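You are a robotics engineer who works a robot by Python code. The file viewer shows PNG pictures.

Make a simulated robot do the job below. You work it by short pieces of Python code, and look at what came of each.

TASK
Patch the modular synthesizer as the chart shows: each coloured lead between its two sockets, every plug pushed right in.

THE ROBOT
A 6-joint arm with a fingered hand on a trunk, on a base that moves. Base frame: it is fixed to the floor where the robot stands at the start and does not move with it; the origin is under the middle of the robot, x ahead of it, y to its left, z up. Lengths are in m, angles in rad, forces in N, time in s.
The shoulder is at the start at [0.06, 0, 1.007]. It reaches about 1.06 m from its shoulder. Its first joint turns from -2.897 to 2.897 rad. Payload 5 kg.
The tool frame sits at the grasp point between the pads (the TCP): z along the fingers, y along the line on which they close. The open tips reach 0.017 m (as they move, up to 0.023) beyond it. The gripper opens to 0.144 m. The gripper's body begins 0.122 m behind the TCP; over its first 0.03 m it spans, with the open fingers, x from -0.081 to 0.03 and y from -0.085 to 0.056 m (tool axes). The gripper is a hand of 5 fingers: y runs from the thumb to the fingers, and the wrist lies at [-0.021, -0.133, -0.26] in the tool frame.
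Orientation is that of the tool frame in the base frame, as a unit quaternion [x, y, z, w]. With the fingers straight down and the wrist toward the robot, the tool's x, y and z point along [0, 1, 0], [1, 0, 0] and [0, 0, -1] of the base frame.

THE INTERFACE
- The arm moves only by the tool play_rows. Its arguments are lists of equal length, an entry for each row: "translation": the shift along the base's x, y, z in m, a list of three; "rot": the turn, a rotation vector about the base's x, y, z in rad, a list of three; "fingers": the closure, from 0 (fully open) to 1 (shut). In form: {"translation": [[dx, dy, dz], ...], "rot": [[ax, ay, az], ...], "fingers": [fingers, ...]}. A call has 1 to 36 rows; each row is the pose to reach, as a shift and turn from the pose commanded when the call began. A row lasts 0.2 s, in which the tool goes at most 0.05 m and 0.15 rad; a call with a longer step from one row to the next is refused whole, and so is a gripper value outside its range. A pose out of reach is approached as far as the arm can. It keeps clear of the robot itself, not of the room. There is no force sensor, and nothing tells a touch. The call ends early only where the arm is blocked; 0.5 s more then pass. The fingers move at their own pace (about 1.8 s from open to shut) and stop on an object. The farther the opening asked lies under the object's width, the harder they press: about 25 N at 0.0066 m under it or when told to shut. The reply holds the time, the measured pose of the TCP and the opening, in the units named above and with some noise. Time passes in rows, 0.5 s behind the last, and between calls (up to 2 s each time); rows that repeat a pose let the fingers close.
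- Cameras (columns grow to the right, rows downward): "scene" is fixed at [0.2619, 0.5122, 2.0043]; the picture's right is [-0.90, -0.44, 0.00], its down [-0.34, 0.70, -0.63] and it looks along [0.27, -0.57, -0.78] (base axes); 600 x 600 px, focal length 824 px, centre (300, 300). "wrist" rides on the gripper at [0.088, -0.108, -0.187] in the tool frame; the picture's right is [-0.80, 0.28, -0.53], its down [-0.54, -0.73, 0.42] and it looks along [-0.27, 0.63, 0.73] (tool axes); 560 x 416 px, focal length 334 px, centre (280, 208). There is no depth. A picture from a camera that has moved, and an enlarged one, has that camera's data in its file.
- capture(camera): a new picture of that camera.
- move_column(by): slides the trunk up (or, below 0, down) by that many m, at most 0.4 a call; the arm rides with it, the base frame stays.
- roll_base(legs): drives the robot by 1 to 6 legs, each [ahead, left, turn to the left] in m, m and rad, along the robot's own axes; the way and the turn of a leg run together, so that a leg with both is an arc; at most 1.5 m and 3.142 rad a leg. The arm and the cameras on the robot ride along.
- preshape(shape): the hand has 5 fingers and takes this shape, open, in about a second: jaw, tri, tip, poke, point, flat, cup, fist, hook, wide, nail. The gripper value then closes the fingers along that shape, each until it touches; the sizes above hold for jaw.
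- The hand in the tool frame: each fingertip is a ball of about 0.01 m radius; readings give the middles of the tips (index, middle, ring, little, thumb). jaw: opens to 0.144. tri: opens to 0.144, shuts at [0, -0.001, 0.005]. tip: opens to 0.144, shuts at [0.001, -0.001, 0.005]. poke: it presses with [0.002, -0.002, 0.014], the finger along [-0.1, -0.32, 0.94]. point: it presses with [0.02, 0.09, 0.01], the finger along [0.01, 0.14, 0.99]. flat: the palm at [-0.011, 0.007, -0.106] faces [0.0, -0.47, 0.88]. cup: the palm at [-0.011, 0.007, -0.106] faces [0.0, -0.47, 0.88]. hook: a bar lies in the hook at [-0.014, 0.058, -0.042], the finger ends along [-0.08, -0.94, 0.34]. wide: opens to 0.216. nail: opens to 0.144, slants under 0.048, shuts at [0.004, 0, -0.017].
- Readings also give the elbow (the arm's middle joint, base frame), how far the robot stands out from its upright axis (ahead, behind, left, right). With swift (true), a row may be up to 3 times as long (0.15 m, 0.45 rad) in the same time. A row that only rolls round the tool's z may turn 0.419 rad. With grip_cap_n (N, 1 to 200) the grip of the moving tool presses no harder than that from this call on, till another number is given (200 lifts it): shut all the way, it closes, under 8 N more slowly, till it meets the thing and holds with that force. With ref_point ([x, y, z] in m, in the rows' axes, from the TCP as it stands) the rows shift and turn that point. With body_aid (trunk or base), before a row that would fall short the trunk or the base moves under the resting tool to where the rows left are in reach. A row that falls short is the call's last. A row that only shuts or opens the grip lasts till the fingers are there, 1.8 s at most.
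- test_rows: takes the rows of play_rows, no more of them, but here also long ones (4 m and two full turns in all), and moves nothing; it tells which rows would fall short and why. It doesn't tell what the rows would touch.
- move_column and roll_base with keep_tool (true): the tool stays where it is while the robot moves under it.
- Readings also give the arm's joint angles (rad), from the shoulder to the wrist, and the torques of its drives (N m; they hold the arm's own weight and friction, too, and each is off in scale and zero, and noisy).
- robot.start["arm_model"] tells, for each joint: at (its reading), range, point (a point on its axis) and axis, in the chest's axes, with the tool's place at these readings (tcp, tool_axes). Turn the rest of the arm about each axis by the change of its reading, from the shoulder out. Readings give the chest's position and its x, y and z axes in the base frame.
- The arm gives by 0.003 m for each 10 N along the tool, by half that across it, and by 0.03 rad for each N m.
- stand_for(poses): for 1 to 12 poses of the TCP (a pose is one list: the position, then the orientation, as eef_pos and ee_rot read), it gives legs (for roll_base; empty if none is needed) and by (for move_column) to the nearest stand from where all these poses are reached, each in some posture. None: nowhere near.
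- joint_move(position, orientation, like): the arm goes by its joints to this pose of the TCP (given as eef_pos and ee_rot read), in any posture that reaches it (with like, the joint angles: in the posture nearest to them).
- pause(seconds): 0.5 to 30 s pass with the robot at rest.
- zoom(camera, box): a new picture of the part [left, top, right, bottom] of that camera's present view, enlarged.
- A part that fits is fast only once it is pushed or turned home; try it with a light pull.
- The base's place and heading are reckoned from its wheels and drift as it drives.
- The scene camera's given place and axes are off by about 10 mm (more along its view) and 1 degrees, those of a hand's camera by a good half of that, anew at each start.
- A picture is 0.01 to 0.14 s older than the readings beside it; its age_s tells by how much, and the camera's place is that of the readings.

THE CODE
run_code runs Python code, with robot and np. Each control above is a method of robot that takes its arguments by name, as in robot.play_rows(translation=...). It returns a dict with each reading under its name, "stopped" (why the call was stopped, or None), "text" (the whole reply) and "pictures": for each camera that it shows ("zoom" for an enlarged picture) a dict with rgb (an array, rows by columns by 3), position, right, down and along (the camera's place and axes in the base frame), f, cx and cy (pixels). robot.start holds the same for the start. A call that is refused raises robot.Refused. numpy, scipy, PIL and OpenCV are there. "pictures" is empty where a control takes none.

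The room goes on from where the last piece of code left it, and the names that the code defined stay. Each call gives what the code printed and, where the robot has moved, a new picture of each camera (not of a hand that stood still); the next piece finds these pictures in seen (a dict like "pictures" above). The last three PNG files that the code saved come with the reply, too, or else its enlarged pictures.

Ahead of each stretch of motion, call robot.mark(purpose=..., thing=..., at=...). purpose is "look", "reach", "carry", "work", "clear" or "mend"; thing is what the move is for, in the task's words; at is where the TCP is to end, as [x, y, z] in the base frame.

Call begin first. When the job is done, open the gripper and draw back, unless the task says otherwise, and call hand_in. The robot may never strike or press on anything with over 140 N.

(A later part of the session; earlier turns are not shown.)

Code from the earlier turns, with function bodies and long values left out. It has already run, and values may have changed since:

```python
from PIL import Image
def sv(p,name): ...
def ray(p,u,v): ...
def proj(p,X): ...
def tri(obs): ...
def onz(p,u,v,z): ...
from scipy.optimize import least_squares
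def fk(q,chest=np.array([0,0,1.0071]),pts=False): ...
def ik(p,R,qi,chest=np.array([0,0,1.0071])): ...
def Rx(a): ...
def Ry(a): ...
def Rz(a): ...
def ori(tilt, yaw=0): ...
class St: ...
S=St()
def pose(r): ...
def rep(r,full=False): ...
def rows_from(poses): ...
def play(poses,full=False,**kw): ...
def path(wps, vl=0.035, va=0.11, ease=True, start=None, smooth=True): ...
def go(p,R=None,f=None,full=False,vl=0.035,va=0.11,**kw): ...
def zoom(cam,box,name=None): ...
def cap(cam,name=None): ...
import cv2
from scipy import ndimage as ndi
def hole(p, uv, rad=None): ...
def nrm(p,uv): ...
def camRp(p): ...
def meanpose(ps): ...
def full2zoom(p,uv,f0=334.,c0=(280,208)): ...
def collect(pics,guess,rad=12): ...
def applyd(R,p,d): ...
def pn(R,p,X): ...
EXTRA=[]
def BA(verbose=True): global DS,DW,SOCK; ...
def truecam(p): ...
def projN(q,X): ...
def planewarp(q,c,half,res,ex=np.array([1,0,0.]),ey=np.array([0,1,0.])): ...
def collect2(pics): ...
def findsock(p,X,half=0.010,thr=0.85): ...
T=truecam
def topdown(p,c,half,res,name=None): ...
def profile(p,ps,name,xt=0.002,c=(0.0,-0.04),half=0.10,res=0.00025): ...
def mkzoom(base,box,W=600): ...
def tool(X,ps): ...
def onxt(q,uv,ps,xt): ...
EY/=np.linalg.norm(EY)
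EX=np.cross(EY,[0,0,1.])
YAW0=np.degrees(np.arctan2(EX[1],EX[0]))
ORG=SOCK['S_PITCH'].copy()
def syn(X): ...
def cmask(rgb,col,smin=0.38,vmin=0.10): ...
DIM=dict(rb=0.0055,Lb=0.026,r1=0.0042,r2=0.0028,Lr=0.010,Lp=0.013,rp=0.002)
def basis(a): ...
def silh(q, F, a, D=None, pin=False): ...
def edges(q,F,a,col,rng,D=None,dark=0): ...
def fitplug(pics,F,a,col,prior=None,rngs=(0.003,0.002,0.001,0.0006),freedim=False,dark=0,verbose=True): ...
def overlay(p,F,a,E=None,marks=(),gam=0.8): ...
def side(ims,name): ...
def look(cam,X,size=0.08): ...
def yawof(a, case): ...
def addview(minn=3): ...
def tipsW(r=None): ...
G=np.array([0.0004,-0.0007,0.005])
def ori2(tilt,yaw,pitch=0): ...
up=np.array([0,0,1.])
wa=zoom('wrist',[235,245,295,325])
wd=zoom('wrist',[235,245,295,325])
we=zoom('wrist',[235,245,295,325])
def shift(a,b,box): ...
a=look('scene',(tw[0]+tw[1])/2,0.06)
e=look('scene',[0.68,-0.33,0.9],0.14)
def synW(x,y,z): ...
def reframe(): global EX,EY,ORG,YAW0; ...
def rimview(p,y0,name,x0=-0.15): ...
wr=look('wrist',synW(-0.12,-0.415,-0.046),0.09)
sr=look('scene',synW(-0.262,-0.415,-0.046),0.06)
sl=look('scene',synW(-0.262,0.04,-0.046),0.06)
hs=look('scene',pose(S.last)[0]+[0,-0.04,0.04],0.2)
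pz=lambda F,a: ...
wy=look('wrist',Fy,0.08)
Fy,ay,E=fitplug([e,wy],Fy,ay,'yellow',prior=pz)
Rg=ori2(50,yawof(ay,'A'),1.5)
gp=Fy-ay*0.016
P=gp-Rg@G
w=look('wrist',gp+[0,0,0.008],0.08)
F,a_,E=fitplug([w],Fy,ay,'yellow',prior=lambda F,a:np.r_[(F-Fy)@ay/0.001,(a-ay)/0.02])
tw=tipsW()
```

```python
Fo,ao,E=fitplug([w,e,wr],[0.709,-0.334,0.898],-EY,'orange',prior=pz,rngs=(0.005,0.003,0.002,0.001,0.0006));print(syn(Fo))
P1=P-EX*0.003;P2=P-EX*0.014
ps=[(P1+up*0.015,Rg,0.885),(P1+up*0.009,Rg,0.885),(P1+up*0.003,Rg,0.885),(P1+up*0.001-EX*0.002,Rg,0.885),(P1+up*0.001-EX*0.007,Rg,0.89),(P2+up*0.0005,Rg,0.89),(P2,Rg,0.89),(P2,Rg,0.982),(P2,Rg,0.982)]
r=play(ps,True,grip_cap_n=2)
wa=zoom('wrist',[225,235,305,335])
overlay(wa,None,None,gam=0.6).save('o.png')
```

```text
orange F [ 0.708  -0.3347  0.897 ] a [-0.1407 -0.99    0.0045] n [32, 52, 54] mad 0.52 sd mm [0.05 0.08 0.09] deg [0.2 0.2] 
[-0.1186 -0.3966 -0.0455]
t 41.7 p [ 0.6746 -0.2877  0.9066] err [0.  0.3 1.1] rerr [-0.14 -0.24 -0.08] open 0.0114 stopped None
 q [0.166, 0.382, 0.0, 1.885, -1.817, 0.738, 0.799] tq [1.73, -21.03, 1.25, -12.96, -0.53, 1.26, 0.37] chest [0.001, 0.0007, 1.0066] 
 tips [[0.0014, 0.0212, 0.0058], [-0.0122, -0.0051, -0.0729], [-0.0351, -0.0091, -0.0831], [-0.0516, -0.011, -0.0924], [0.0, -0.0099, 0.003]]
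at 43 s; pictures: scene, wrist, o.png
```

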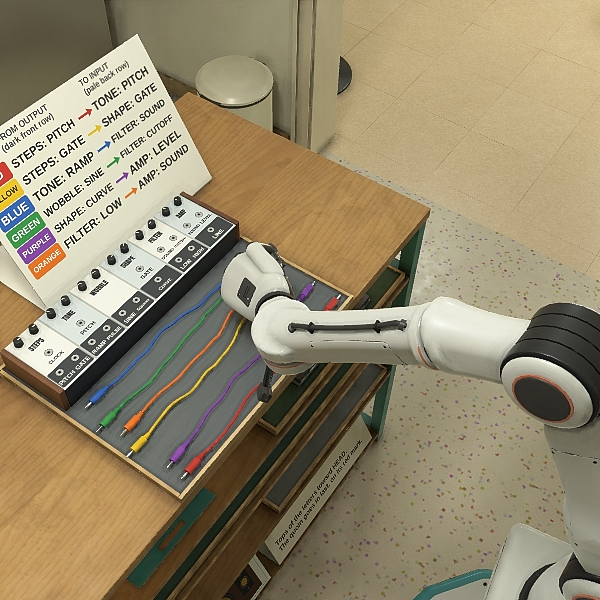

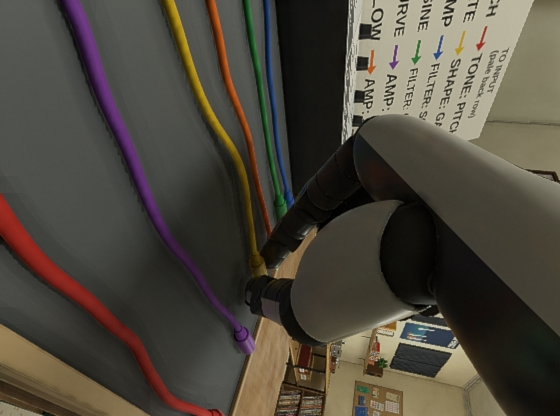

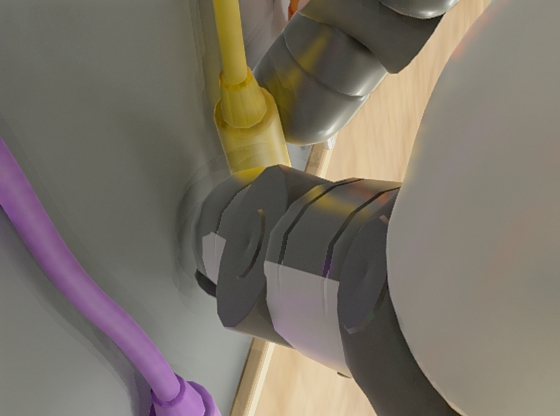

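```python
r=play([(S.p+up*0.002+EX*0.002,S.R,S.f)],True)
wb=zoom('wrist',[235,235,305,325])
Fq,aq,E=fitplug([wb],Fy-EX*0.008,ay,'yellow',prior=lambda F,a:np.r_[(F-Fy)@ay/0.001,a[2]/0.03],rngs=(0.005,0.003,0.002,0.001,0.0006))
tp=tipsW();print(tp,syn(Fq))
fl=Fq[2]-0.0054
I=overlay(wb,Fq,aq,E[0],tp+[np.r_[t[:2],fl] for t in tp],gam=0.55)
I.resize((1120,832),Image.LANCZOS).save('o.png')
```

```text
t 45.4 p [ 0.6781 -0.2871  0.9077] err [1.5 1.2 0.2] rerr [-0.09 -0.14 -0.05] open 0.0112 stopped None
 q [0.166, 0.386, 0.0, 1.878, -1.805, 0.738, 0.787] tq [1.3, -22.18, 1.51, -14.65, -0.73, 1.07, 0.35] chest [0.001, 0.0006, 1.0066] 
 tips [[0.0009, 0.0188, 0.006], [-0.0122, -0.0051, -0.0729], [-0.0351, -0.0091, -0.0831], [-0.0516, -0.011, -0.0924], [0.0, -0.0099, 0.003]]
yellow F [ 0.6888 -0.31    0.8834] a [ 0.1844 -0.9828  0.0029] n [6] mad 0.14 sd mm [2.97 1.24 8.9 ] deg [2.4 1.7] 
[array([ 0.6963, -0.2936,  0.9037]), array([ 0.668 , -0.2881,  0.9055])] [-0.1411 -0.3749 -0.0591]
at 46 s; pictures: scene, wrist, o.png
```

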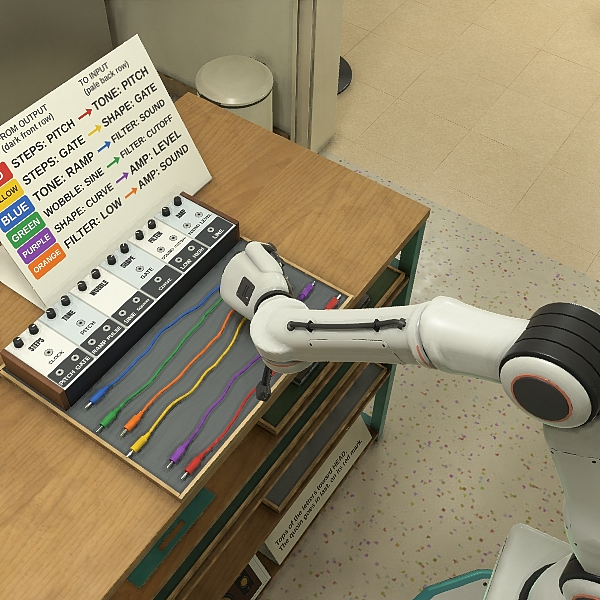

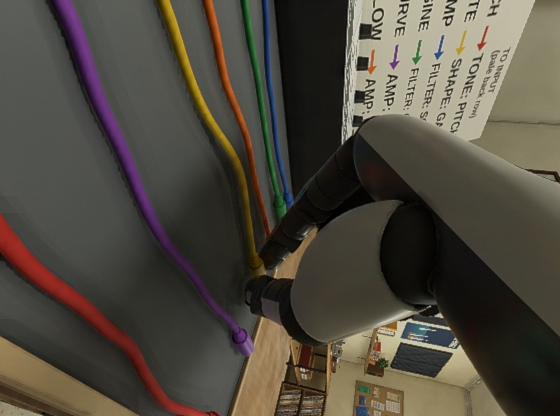

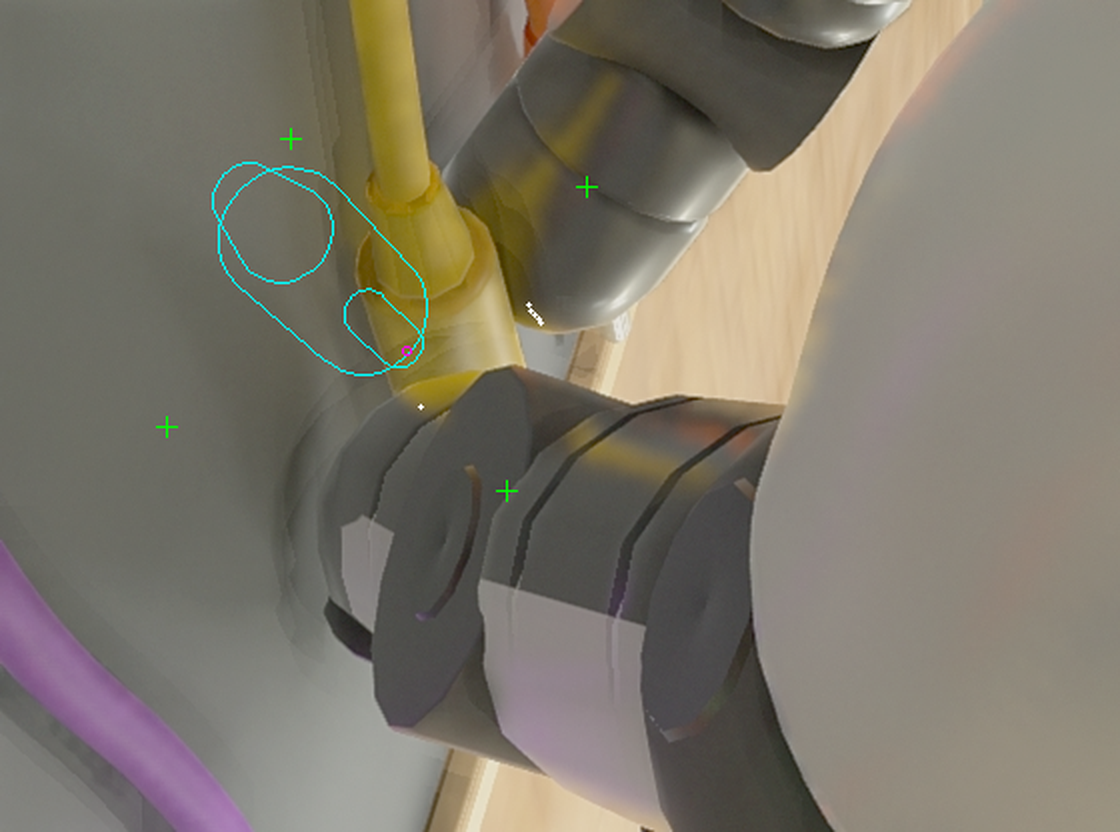

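```python
def gpos(): return S.p+S.R@G
g=gpos();print(g,syn(g))
R2=ori2(36,yawof(ay,'A'),1.5)
g2=g+EX*0.001;g2[2]=0.9030
ps=path([(g+up*0.001-ori2(43,yawof(ay,'A'),1.5)@G,ori2(43,yawof(ay,'A'),1.5),0.92),(g2-R2@G,R2,0.92)],va=0.09)
r=play(ps,True)
wa=zoom('wrist',[235,235,305,325])
r=play([(S.p,S.R,0.982)],True)
wb=zoom('wrist',[235,235,305,325])
side([overlay(i,None,None,gam=0.6) for i in (wa,wb)],'o.png')
```

```text
[ 0.6755 -0.2918  0.904 ] [-0.1569 -0.3589 -0.0384]
t 49.7 p [ 0.6791 -0.2881  0.9089] err [1.7 1.3 1.6] rerr [ 0.02 -0.06  0.02] open 0.0097 stopped None
 q [0.267, 0.339, 0.0, 1.829, -1.342, 0.485, 0.55] tq [1.05, -21.4, 1.43, -14.54, -0.39, -0.35, 0.47] chest [0.0007, 0.0005, 1.0067] 
 tips [[0.0004, 0.0161, 0.0065], [-0.0122, -0.005, -0.0672], [-0.0348, -0.0094, -0.0783], [-0.0508, -0.0115, -0.0876], [-0.0006, -0.0162, 0.0033]]
t 50.5 p [ 0.6797 -0.2881  0.9097] err [2.3 1.3 2.4] rerr [-0.06 -0.08  0.19] open 0.0 stopped None
 q [0.267, 0.337, 0.0, 1.831, -1.347, 0.483, 0.557] tq [1.32, -21.23, 1.27, -14.09, -0.41, 0.14, 0.32] chest [0.0008, 0.0007, 1.0066] 
 tips [[0.0013, 0.0126, 0.0065], [-0.0122, -0.005, -0.0672], [-0.0348, -0.0094, -0.0783], [-0.0508, -0.0115, -0.0876], [-0.0004, -0.0132, 0.0047]]
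at 51 s; pictures: scene, wrist, o.png
```

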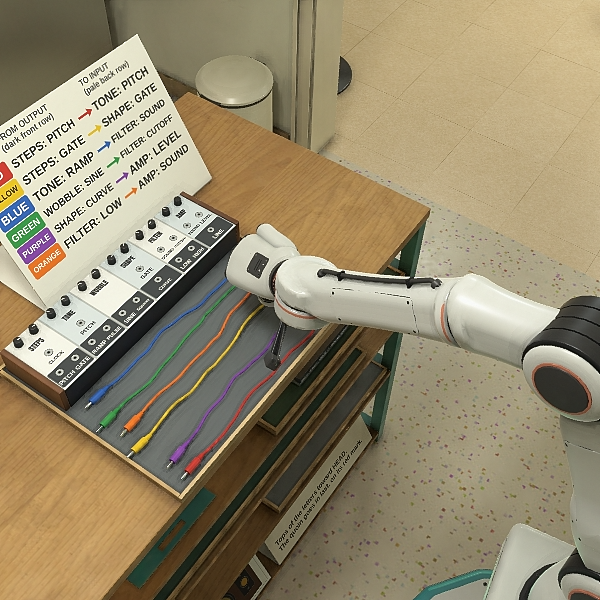

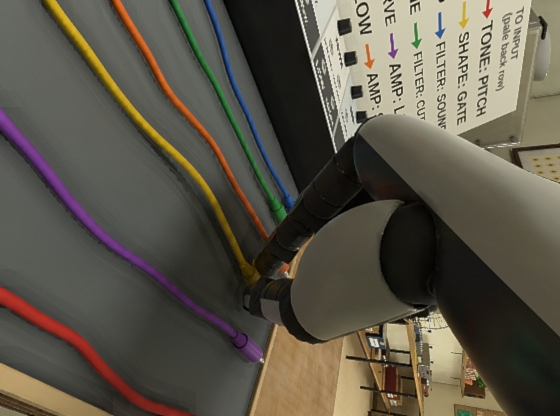

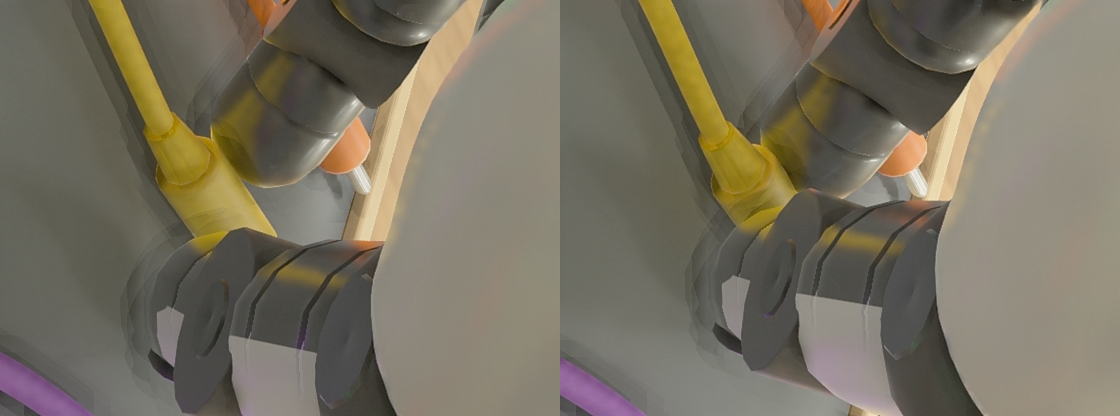

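```python
g=gpos();yw=yawof(ay,'A')
def PG(g,R,Gp=None): return np.array(g)-R@(G if Gp is None else Gp)
def at(g,z): g=np.array(g,float);g[2]=z;return g
robot.mark(purpose='mend',thing='yellow lead, right plug: make room round it',at=at(g-EX*0.025,0.95).tolist())
Ra,Rb,Rc=ori2(34,yw,1.5),ori2(22,yw,1.5),ori2(14,yw,1.5)
ps=[(PG(at(g,0.9065),Ra),Ra,0.92)]
ps+=path([(PG(at(g-EX*0.026,0.9078),Rb),Rb,0.92)],vl=0.008,start=ps[-1])
ps+=path([(PG(at(g-EX*0.026-EY*0.012,0.9082),Rc),Rc,0.75)],vl=0.006,start=ps[-1])
ps+=[ps[-1]]
R0=ori2(0,yw,0)
ps+=path([(PG(at(g-EX*0.026-EY*0.006,0.955),R0),R0,0.75)],vl=0.018,start=ps[-1])
r=play(ps,True,grip_cap_n=5)
w=look('wrist',synW(-0.18,-0.365,-0.045),0.16);sv(w,'o.png')
```

```text
t 54.6 p [ 0.6501 -0.2961  0.9596] err [-0.4 -1.5 -0.4] rerr [ 0.16 -0.01 -0.01] open 0.0358 stopped None
 q [0.583, 0.312, 0.0, 1.625, 0.246, 0.761, -0.925] tq [1.23, -24.14, 1.44, -18.47, 0.58, -1.33, 0.22] chest [0.0008, 0.0001, 1.0066] 
 tips [[-0.0002, 0.0291, 0.0061], [-0.0122, -0.005, -0.0672], [-0.0347, -0.0106, -0.0788], [-0.0527, -0.0115, -0.0874], [-0.0002, -0.0286, 0.0041]]
at 55 s; pictures: scene, wrist, o.png
```

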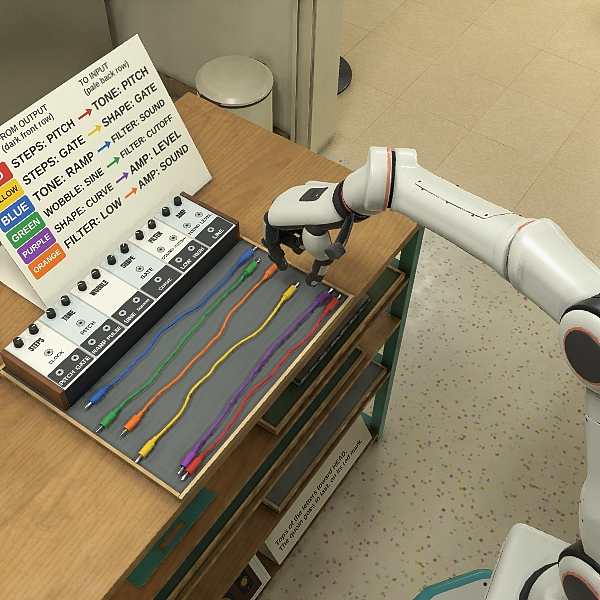

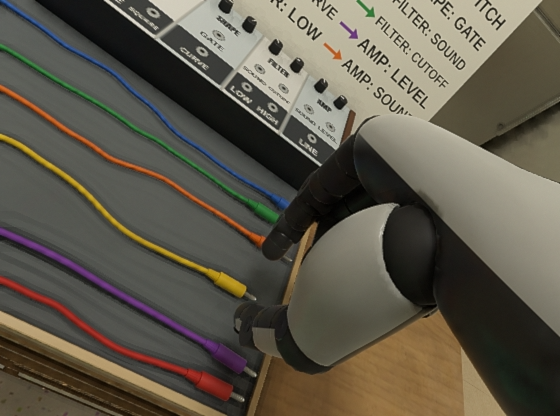

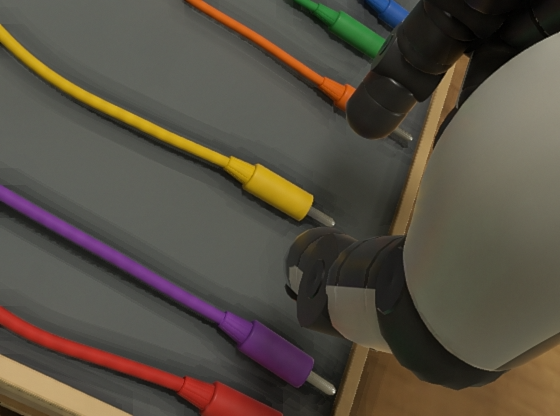

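```python
def findplugs(p,col,zp=None):
    # rough plug poses from the thick parts of the colour mask, rectified on the plane of the plug axes
    zp=ORG[2]-0.0444 if zp is None else zp
    q=T(p);c=synW(-0.13,-0.19,0);c[2]=zp;rs=0.0005
    im,ok=planewarp(q,c,0.33,rs,ex=EX,ey=EY)
    m=cmask(im,col,0.35)&ok
    dt=ndi.distance_transform_edt(m)*rs
    lab,n=ndi.label(dt>0.0038);out=[]
    for i in range(1,n+1):
        ij=np.argwhere(lab==i)
        if len(ij)<25: continue
        cc=ij.mean(0);u,s_,vt=np.linalg.svd(ij-cc,full_matrices=False);d=vt[0]
        ahead=[ndi.map_coordinates(m.astype(float),(cc+sg*d*np.arange(32,44)[:,None]).T,order=0).mean() for sg in (1,-1)]
        if ahead[0]>ahead[1]: d=-d
        X=c+EX*(cc[0]-im.shape[0]//2)*rs+EY*(cc[1]-im.shape[0]//2)*rs;a=EX*d[0]+EY*d[1]
        out.append((X+a*0.0135,a))
    return out
def survey(cols=('blue','green','orange','yellow','purple','red'),name='map.png'):
    p=zoom('scene',[50,200,390,540]);res_={}
    for col in cols:
        res_[col]=[]
        for F,a in findplugs(p,col):
            if syn(F)[0]>0.05 or syn(F)[0]<-0.3: continue
            z=look('scene',F-a*0.012,0.075)
            try: F,a,E=fitplug([z],F,a,col,prior=pz,rngs=(0.004,0.003,0.002,0.001,0.0007),verbose=False)
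            except Exception as ex: print(ex);continue
            c=syn(F-a*0.013);print(col,'centre',(c[:2]*1000).round(1),'dir',round(np.degrees(np.arctan2(a@EY,a@EX)),1),'n',len(E[0]))
            res_[col].append((F,a))
    im,ok=planewarp(T(zoom('scene',[0,150,400,550])),synW(-0.09,-0.19,-0.0444),0.29,0.0006,ex=-EX,ey=-EY)
    Image.fromarray(im).save(name)
    return res_
PL=survey()
w=look('wrist',synW(-0.175,-0.362,-0.045),0.07)
Fy,ay=[x for x in PL['yellow'] if syn(x[0])[1]<-0.2][0]
Fy,ay,E=fitplug([w,look('scene',Fy,0.075)],Fy,ay,'yellow',prior=pz);print(syn(Fy-ay*0.013))
addview();X0=dict(SOCK);s=BA(False);reframe();print(DW,DS,ORG)
survey(())
```

```text
blue centre [ -63.7 -386.2] dir -92.0 n 49
blue centre [-51.2 -16.6] dir 88.0 n 54
green centre [-296.9   31.7] dir -85.1 n 17
green centre [-93.1   3.6] dir 90.8 n 50
green centre [ -86.9 -365.9] dir -89.0 n 50
orange centre [-127.  -13.] dir 90.5 n 54
orange centre [-119.4 -382.6] dir -89.3 n 49
yellow centre [-173.8    7.2] dir 92.6 n 54
yellow centre [-173.5 -361.5] dir -89.8 n 53
purple centre [-235.3  -14.8] dir 95.9 n 40
purple centre [-226.2 -384.4] dir -95.6 n 39
red centre [-247.7 -381. ] dir -90.2 n 52
red centre [-247.9  -11.3] dir 90.2 n 53
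yellow F [ 0.657  -0.3056  0.8979] a [-0.1415 -0.9827  0.1198] n [22, 34] mad 1.11 sd mm [0.12 0.19 0.27] deg [1.2 1.5] 
[-0.1733 -0.3624 -0.0461]
sockets seen ['SQUARE', 'H_GATE', 'LINE', 'LEVEL', 'A_SOUND', 'CUTOFF', 'F_SOUND', 'HIGH', 'LOW', 'CURVE']
[-0.0008  0.0082 -0.0002  0.0077  0.0011 -0.0085] [-0.0091  0.0089 -0.0222 -0.0014 -0.0013  0.0086] [0.8817 0.0404 0.9425]
at 55 s; pictures: map.png
```

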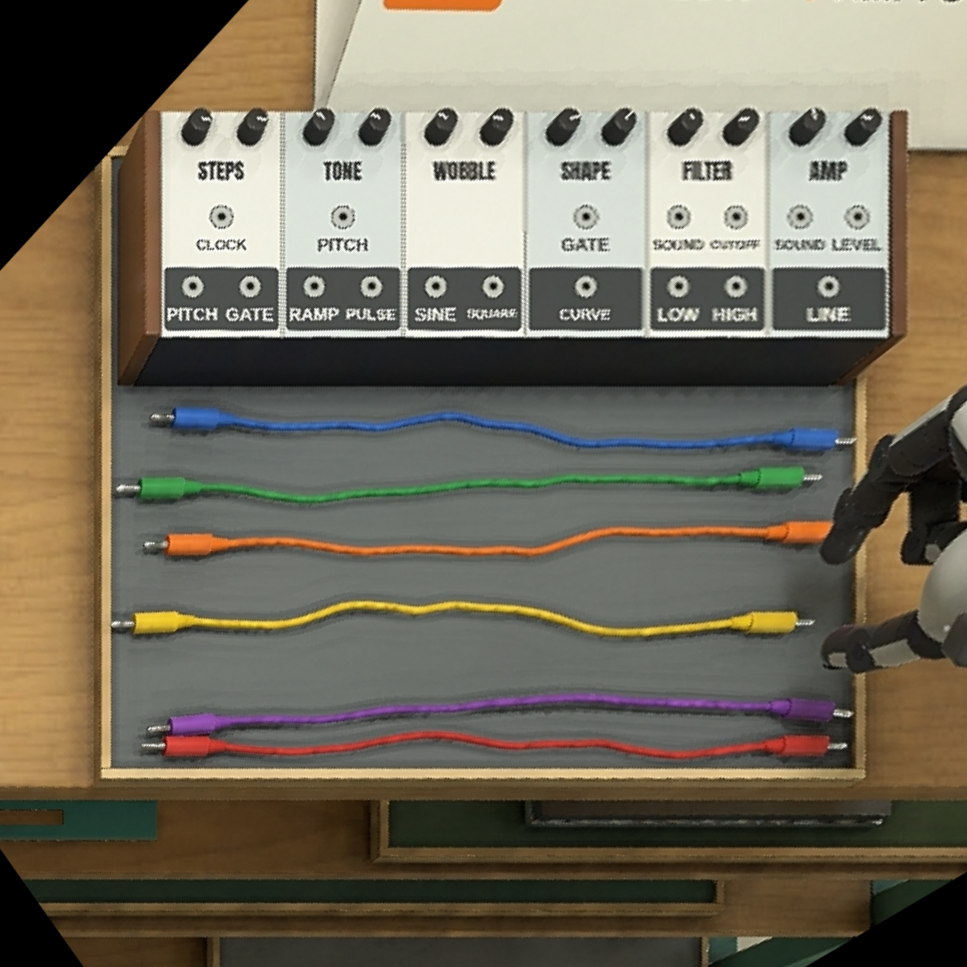

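```python
Fy,ay=[x for x in PL['yellow'] if syn(x[0])[1]<-0.2][0]
FLOOR=0.8925
GN=np.array([0.003,-0.001,-0.018])
gp=synW(-0.1735,-0.3610,0);R0=ori2(0,YAW0,0)
robot.mark(purpose='reach',thing='yellow lead, right plug',at=PG(at(gp,FLOOR+0.012),R0,GN).tolist())
r=robot.preshape(shape='nail');S.f=0
S.f=0.0
ps=[(S.p,S.R,0.85)]
ps+=path([(PG(at(gp,FLOOR+0.028),R0,GN),R0,0.85)],vl=0.015,start=ps[-1])
r=play(ps,True)
w=look('wrist',at(gp,0.91),0.10);sc=look('scene',at(gp,0.915),0.14)
F,a_,E=fitplug([w],Fy,ay,'yellow',prior=pz)
tw=tipsW();print([syn(t) for t in tw],syn(F-a_*0.013))
side([overlay(w,F,a_,E[0],tw,gam=0.6),overlay(sc,None,None,None,tw,gam=0.6)],'o.png')
```

```text
t 59.8 p [ 0.6581 -0.2941  0.9032] err [-0.5  0.8  0.7] rerr [-0.   0.   0.1] open 0.0219 stopped None
 q [0.569, 0.382, 0.0, 1.672, 0.342, 0.628, -0.949] tq [1.24, -25.73, 1.42, -17.52, 0.6, -1.09, 0.14] chest [0.0009, 0.0001, 1.0066] 
 tips [[0.0037, 0.0222, -0.0161], [-0.0133, -0.0058, -0.0672], [-0.035, -0.0103, -0.0791], [-0.0526, -0.0114, -0.0874], [0.003, -0.0211, -0.0174]]
yellow F [ 0.6562 -0.3046  0.9   ] a [-0.0804 -0.9917 -0.1007] n [42] mad 0.21 sd mm [0.39 0.45 0.74] deg [1.2 1.1] 
[array([-0.1509, -0.3595, -0.0232]), array([-0.1942, -0.3603, -0.0219])] [-0.1742 -0.361  -0.0412]
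at 60 s; pictures: scene, wrist, o.png
```

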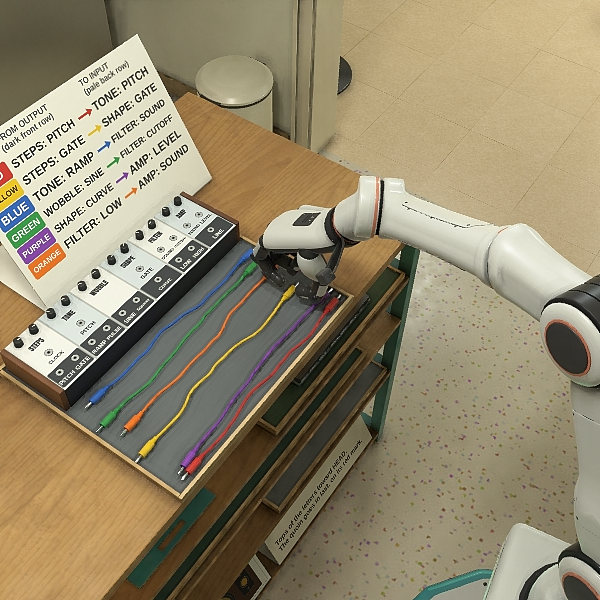

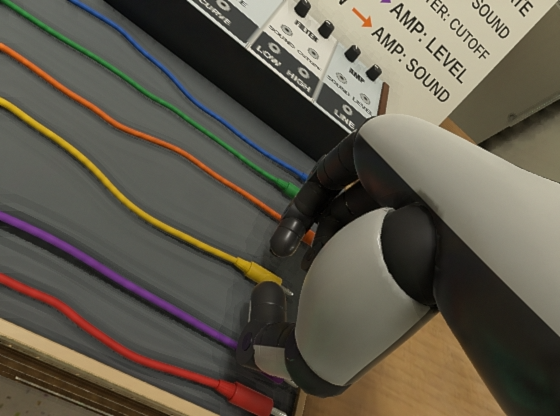

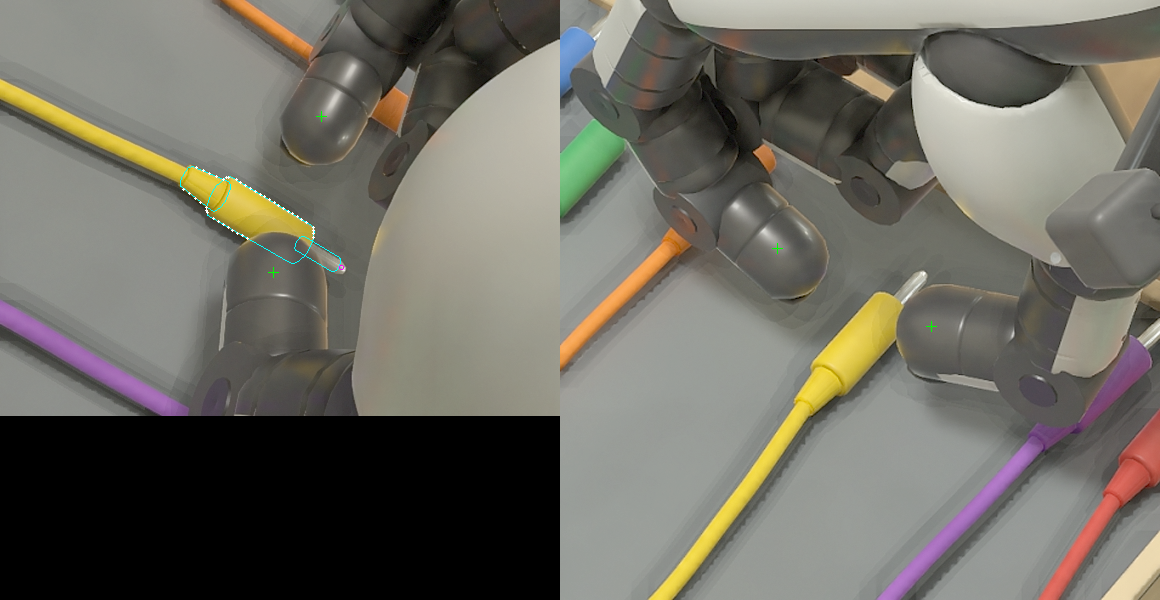

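```python
Pd=PG(at(gp-EX*0.001,FLOOR+0.0105),R0,GN)
r=play([(Pd+up*0.012,R0,0.85),(Pd+up*0.005,R0,0.85),(Pd+up*0.001,R0,0.85),(Pd,R0,0.85),(Pd,R0,0.85)],True)
wa=zoom('wrist',[235,225,325,315])
r=play([(Pd,R0,1.0)],True,grip_cap_n=5)
wb=zoom('wrist',[235,225,325,315])
robot.mark(purpose='carry',thing='yellow lead, right plug',at=(Pd+up*0.032).tolist())
r=play([(Pd+up*0.008*i,R0,1.0) for i in (1,2,3,4)],True)
wc=zoom('wrist',[235,225,325,315]);sc=look('scene',at(gp,0.93),0.09)
side([overlay(i,None,None,gam=0.6) for i in (wa,wb)],'o.png')
side([overlay(i,None,None,gam=0.6) for i in (wc,sc)],'o2.png')
```

```text
t 60.9 p [ 0.6574 -0.2945  0.8867] err [-0.2  0.3  1.7] rerr [0.  0.  0.1] open 0.0222 stopped None
 q [0.571, 0.4, 0.0, 1.693, 0.386, 0.592, -0.977] tq [0.7, -23.78, 1.5, -15.93, 0.45, -0.96, 0.17] chest [0.0007, 0.0001, 1.0067] 
 tips [[0.0042, 0.0205, -0.0159], [-0.0133, -0.0058, -0.0672], [-0.035, -0.0103, -0.0791], [-0.0526, -0.0114, -0.0874], [0.003, -0.0211, -0.0174]]
t 62.7 p [ 0.6579 -0.293   0.8848] err [ 0.3  1.8 -0.2] rerr [0.09 0.07 0.1 ] open 0.0079 stopped None
 q [0.569, 0.4, 0.0, 1.693, 0.382, 0.592, -0.976] tq [1.06, -24.26, 1.38, -16.71, 0.39, -1.16, 0.19] chest [0.0008, 0.0002, 1.0066] 
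 tips [[0.0046, 0.0127, -0.017], [-0.0116, -0.0056, -0.0715], [-0.035, -0.0098, -0.083], [-0.0508, -0.0108, -0.0911], [0.0031, -0.0134, -0.0177]]
t 64.1 p [ 0.6572 -0.2957  0.9181] err [-0.4 -0.9  1.1] rerr [0.  0.  0.1] open 0.0066 stopped None
 q [0.572, 0.367, 0.0, 1.656, 0.311, 0.663, -0.934] tq [1.29, -24.49, 1.41, -18.07, 0.47, -1.15, 0.21] chest [0.0008, 0.0002, 1.0066] 
 tips [[0.0048, 0.0132, -0.0157], [-0.0122, -0.0035, -0.0814], [-0.0355, -0.0071, -0.0908], [-0.0527, -0.0074, -0.0982], [0.0031, -0.0134, -0.0177]]
at 64 s; pictures: scene, wrist, o.png, o2.png
```

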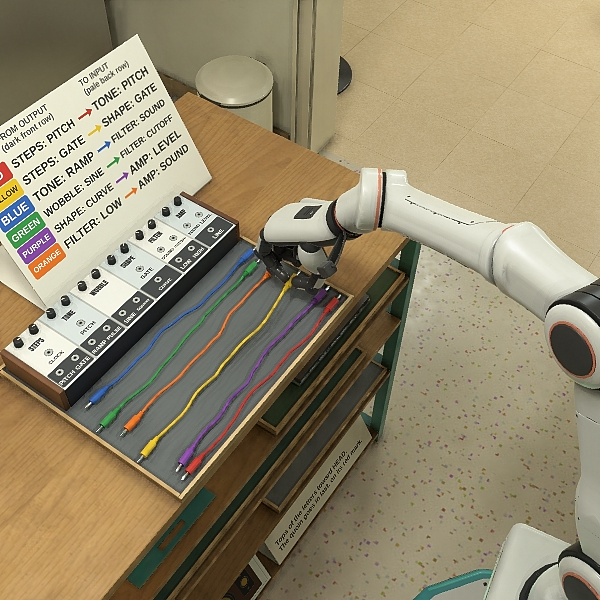

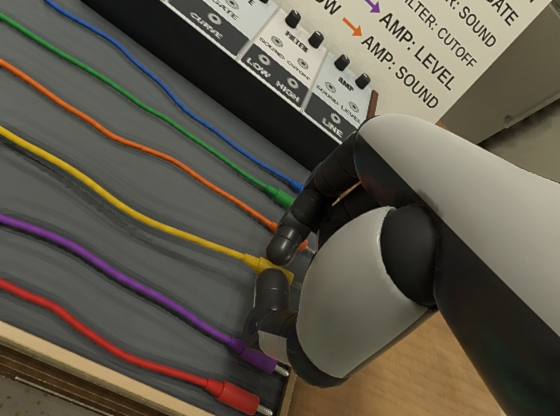

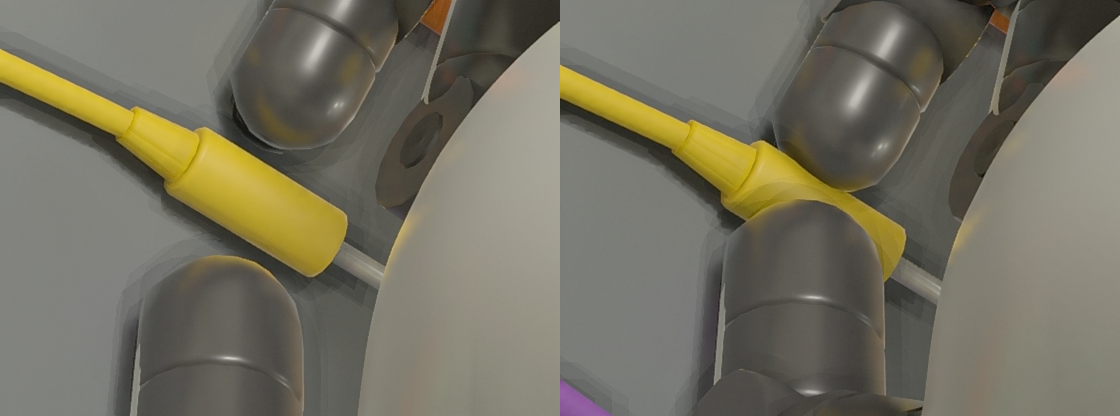

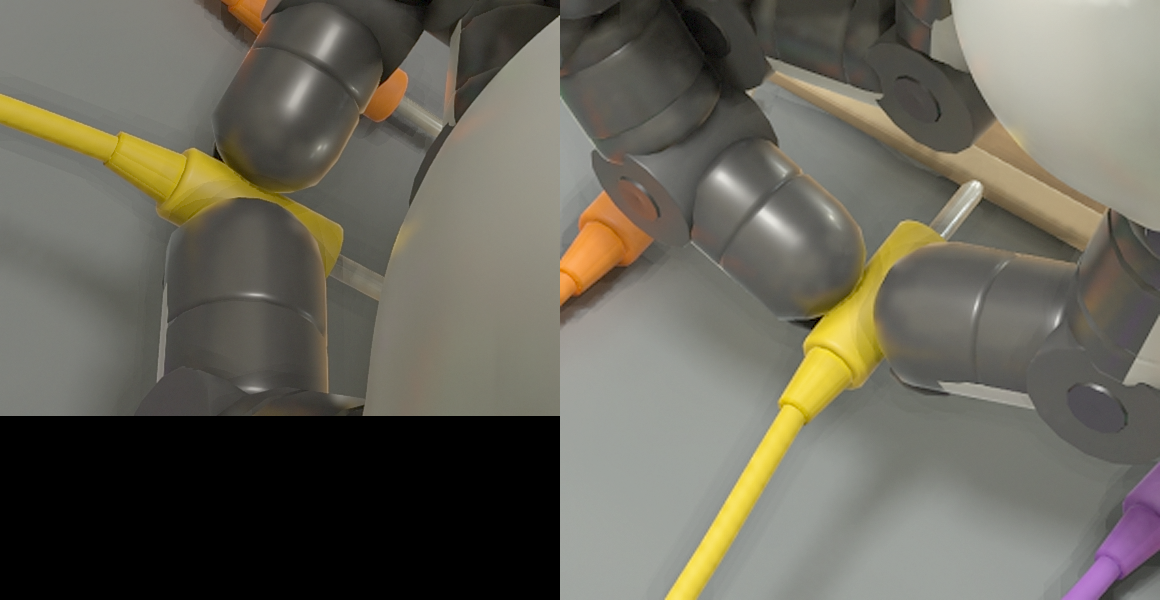

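```python
def fitplug(pics,F,a,col,prior=None,rngs=(0.003,0.002,0.001,0.0006),dark=0,verbose=True):
    qs=[T(p) for p in pics];F=np.array(F,float);a=np.array(a,float);a/=np.linalg.norm(a);D=DIM
    for rng in rngs:
        E=[edges(q,F,a,col,rng,D,dark) for q in qs];u,w=basis(a)
        def unpack(x):
            aa=a+x[3]*u+x[4]*w;return F+x[:3],aa/np.linalg.norm(aa)
        fs=max(1.0,rng/0.0006)
        def f(x):
            FF,aa=unpack(x);r=[]
            for q,e in zip(qs,E):
                if not e: continue
                uv=projN(q,silh(q,FF,aa,D)[0])
                v=np.array([(uv[i]-c)@n/sc/0.00012 for i,c,n,sc in e])
                r.append(0.6*np.sign(v)*fs*np.sqrt(np.log1p((v/fs)**2)))
            r.append(x[:3]/0.01);r.append(x[3:5]/0.3)
            if prior: r.append(prior(FF,aa))
            return np.concatenate(r)
        s=least_squares(f,np.zeros(5),x_scale=[.001]*3+[.03]*2)
        F,a=unpack(s.x)
    sd=np.sqrt(np.diag(np.linalg.pinv(s.jac.T@s.jac)))
    if verbose: print(col,'F',F,'a',a,'n',[len(e) for e in E],'mad',np.median(abs(s.fun)).round(2),'sd mm',(sd[:3]*1000).round(2),'deg',np.degrees(sd[3:5]).round(1))
    return F,a,E
ps_=pose(S.last)
F,a_,E=fitplug([wc,sc],Fy+up*0.032,ay,'yellow',rngs=(0.004,0.003,0.002,0.001,0.0006))
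print('tool',tool(F,ps_),ps_[1].T@a_,'centre',tool(F-a_*0.013,ps_))
side([overlay(i,F,a_,e_,tipsW(),gam=0.6) for i,e_ in zip((wc,sc),E)],'o2.png')
```

```text
yellow F [ 0.6522 -0.3029  0.9345] a [-0.1336 -0.9838  0.1191] n [29, 34] mad 0.3 sd mm [0.38 0.42 0.79] deg [1.3 1.5]
tool [-0.0079 -0.0039 -0.0164] [-0.9929  0.0078 -0.1191] centre [ 0.005  -0.004  -0.0148]
at 64 s; pictures: o2.png
```

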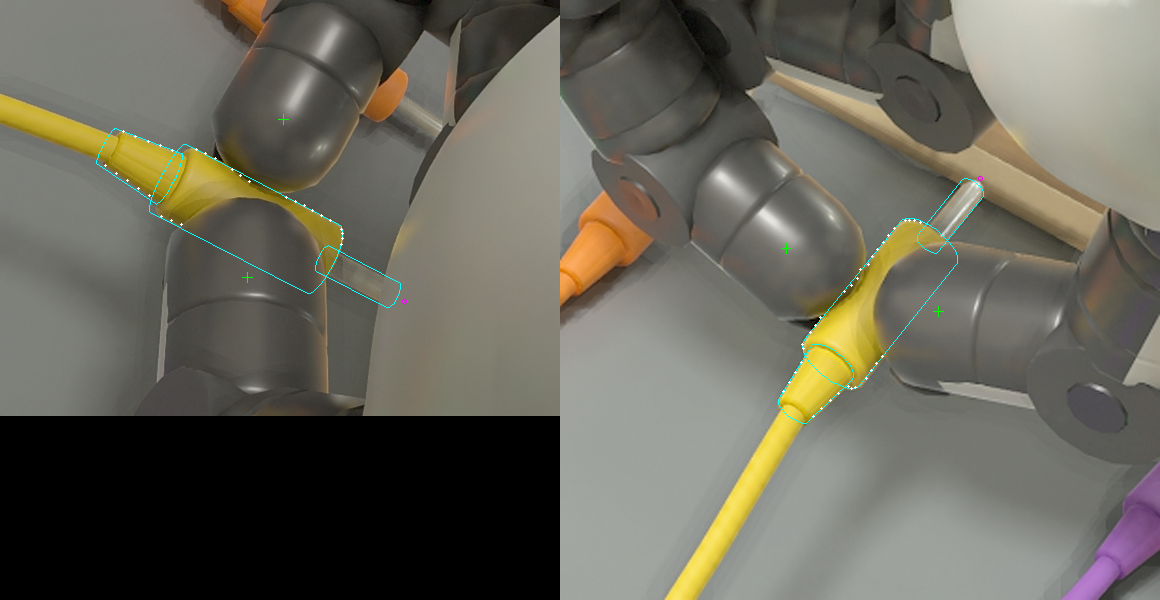

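```python
for pit in (20,):
    R=ori2(58,YAW0,pit);print(ik(synW(-0.024,-0.345,0.0054)-R@G,R,[0.2,0.6,0,1.5,-1.8,0.7,0.8]))
st=synW(-0.008,-0.345,0)
robot.mark(purpose='carry',thing='yellow lead, right plug: to the panel edge for a pin-down grip',at=PG(st+up*0.012,R0,GN).tolist())
Rs=ori2(0,YAW0+4,0)
wp=[(PG(synW(-0.172,-0.428,0.0),R0,GN),R0,1.0),(PG(synW(-0.11,-0.40,0.035),R0,GN),R0,1.0),(PG(st+up*0.030,Rs,GN),Rs,1.0)]
r=play(path(wp,vl=0.02),True)
w=look('wrist',st+up*0.02,0.12);sc=look('scene',st+up*0.02,0.16)
side([overlay(i,None,None,None,tipsW(),gam=0.7) for i in (w,sc)],'o.png')
```

```text
(array([ 0.1012,  0.668 ,  0.    ,  1.5296, -2.1649,  0.9866,  1.0365]), np.float64(6.9281836290011e-09))
t 68.0 p [ 0.8261 -0.3027  0.9538] err [ 1.2  0.2 -0.7] rerr [ 0.32 -0.01 -0.25] open 0.0064 stopped None
 q [0.464, 0.843, 0.0, 0.819, 0.017, 1.044, -0.782] tq [1.35, -35.06, 1.4, -18.42, 0.6, -1.56, 0.15] chest [0.0011, -0.0, 1.0055] 
 tips [[0.0048, 0.0132, -0.0157], [-0.0122, -0.0035, -0.0814], [-0.0355, -0.0071, -0.0908], [-0.0527, -0.0074, -0.0982], [0.004, -0.0134, -0.0192]]
at 68 s; pictures: scene, wrist, o.png
```

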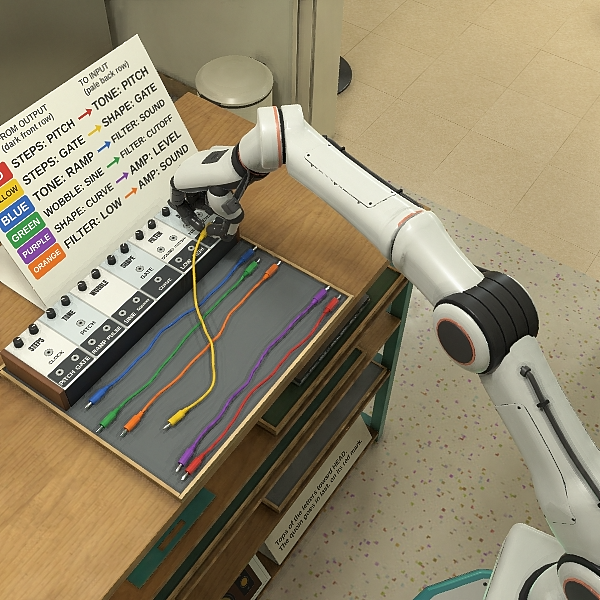

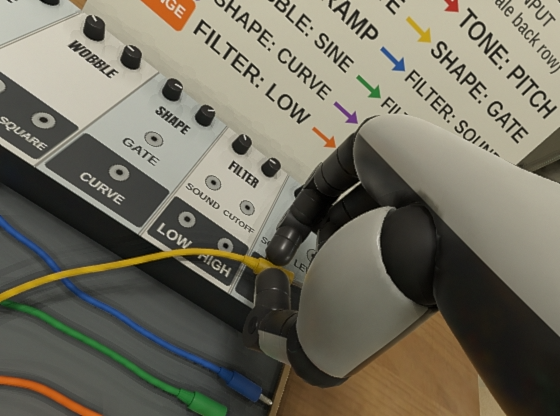

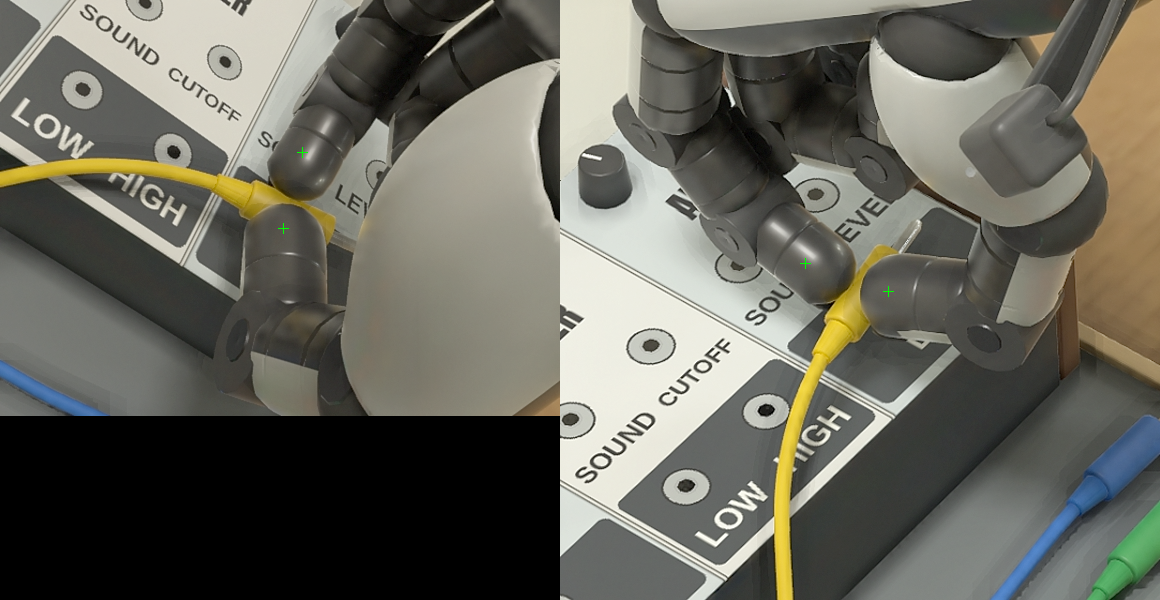

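```python
addview()
st=synW(0.0,-0.337,0);Rs=ori2(4,YAW0+8,0)
ps=path([(PG(st+up*0.0115,Rs,GN),Rs,1.0)],vl=0.008)
ps+=[(ps[-1][0],Rs,0.83)]
r=play(ps,True)
w=look('wrist',st+up*0.005,0.12);sc=look('scene',st+up*0.005,0.16)
side([overlay(i,None,None,None,tipsW(),gam=0.7) for i in (w,sc)],'o.png')
```

```text
sockets seen ['SQUARE', 'H_GATE', 'CUTOFF', 'F_SOUND', 'LOW', 'CURVE']
t 70.4 p [ 0.8357 -0.2967  0.9363] err [1.6 0.6 0.1] rerr [ 0.11  0.15 -0.13] open 0.0285 stopped None
 q [0.436, 0.864, 0.0, 0.822, 0.003, 0.997, -0.831] tq [1.17, -33.06, 1.42, -17.42, 0.42, -1.86, 0.12] chest [0.0008, 0.0002, 1.0055] 
 tips [[0.0031, 0.0247, -0.0158], [-0.0119, -0.0043, -0.0676], [-0.0355, -0.0108, -0.0791], [-0.0526, -0.01, -0.0906], [0.0031, -0.0256, -0.0179]]
at 71 s; pictures: scene, wrist, o.png
```

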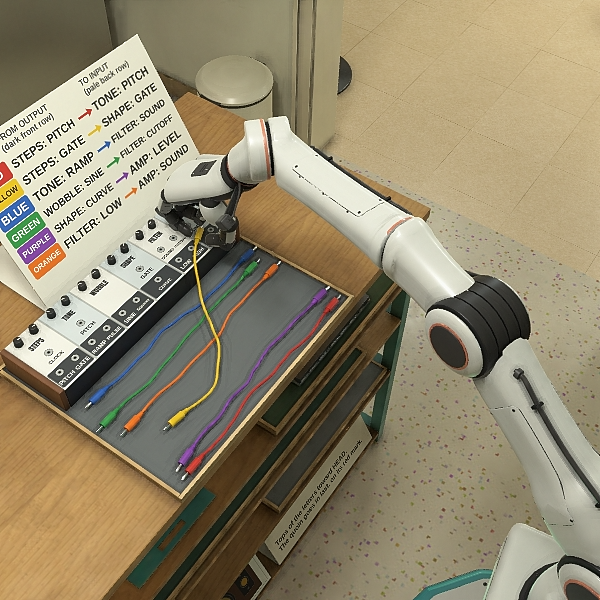

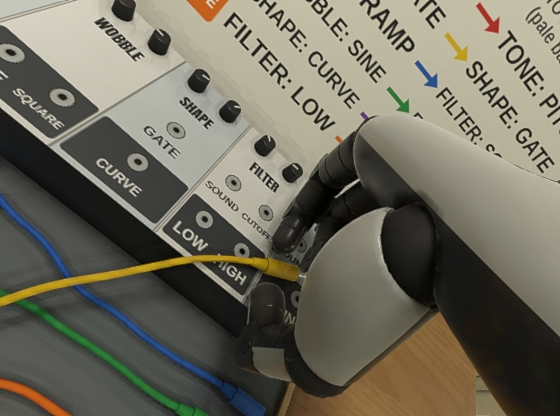

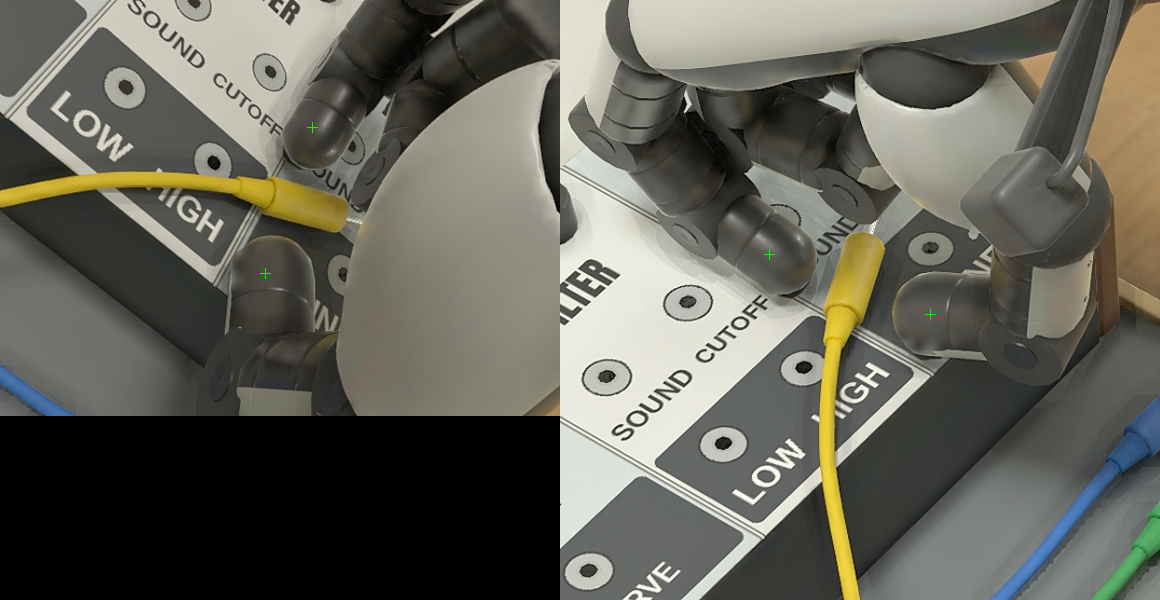

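```python
X0=dict(SOCK);s=BA(False);reframe();print(DW,DS,ORG)
w=look('wrist',st+up*0.005,0.06);sc=look('scene',st+up*0.005,0.07)
a0=Rz(25)@(-EY)+up*0.2
F,a_,E=fitplug([w,sc],synW(0.008,-0.350,0.009),a0,'yellow',rngs=(0.006,0.004,0.003,0.002,0.001,0.0006))
def sdir(a): return np.round([np.degrees(np.arctan2(a@EY,a@EX)),np.degrees(np.arcsin(a[2]))],1)
print(syn(F),syn(F-a_*0.0255),sdir(a_))
side([overlay(i,F,a_,e_,gam=0.7) for i,e_ in zip((w,sc),E)],'o2.png')
```

```text
[-0.0025  0.0089  0.0003  0.0079 -0.0008 -0.0071] [-0.0086  0.01   -0.0216 -0.0043 -0.0012  0.0114] [0.8834 0.0395 0.9423]
yellow F [ 0.8432 -0.3113  0.9486] a [ 0.3038 -0.9523 -0.0284] n [52, 42] mad 0.22 sd mm [0.23 0.24 0.4 ] deg [0.9 0.7]
[ 0.0109 -0.3529  0.0063] [-0.0002 -0.33    0.007 ] [-64.   -1.6]
at 71 s; pictures: o2.png
```

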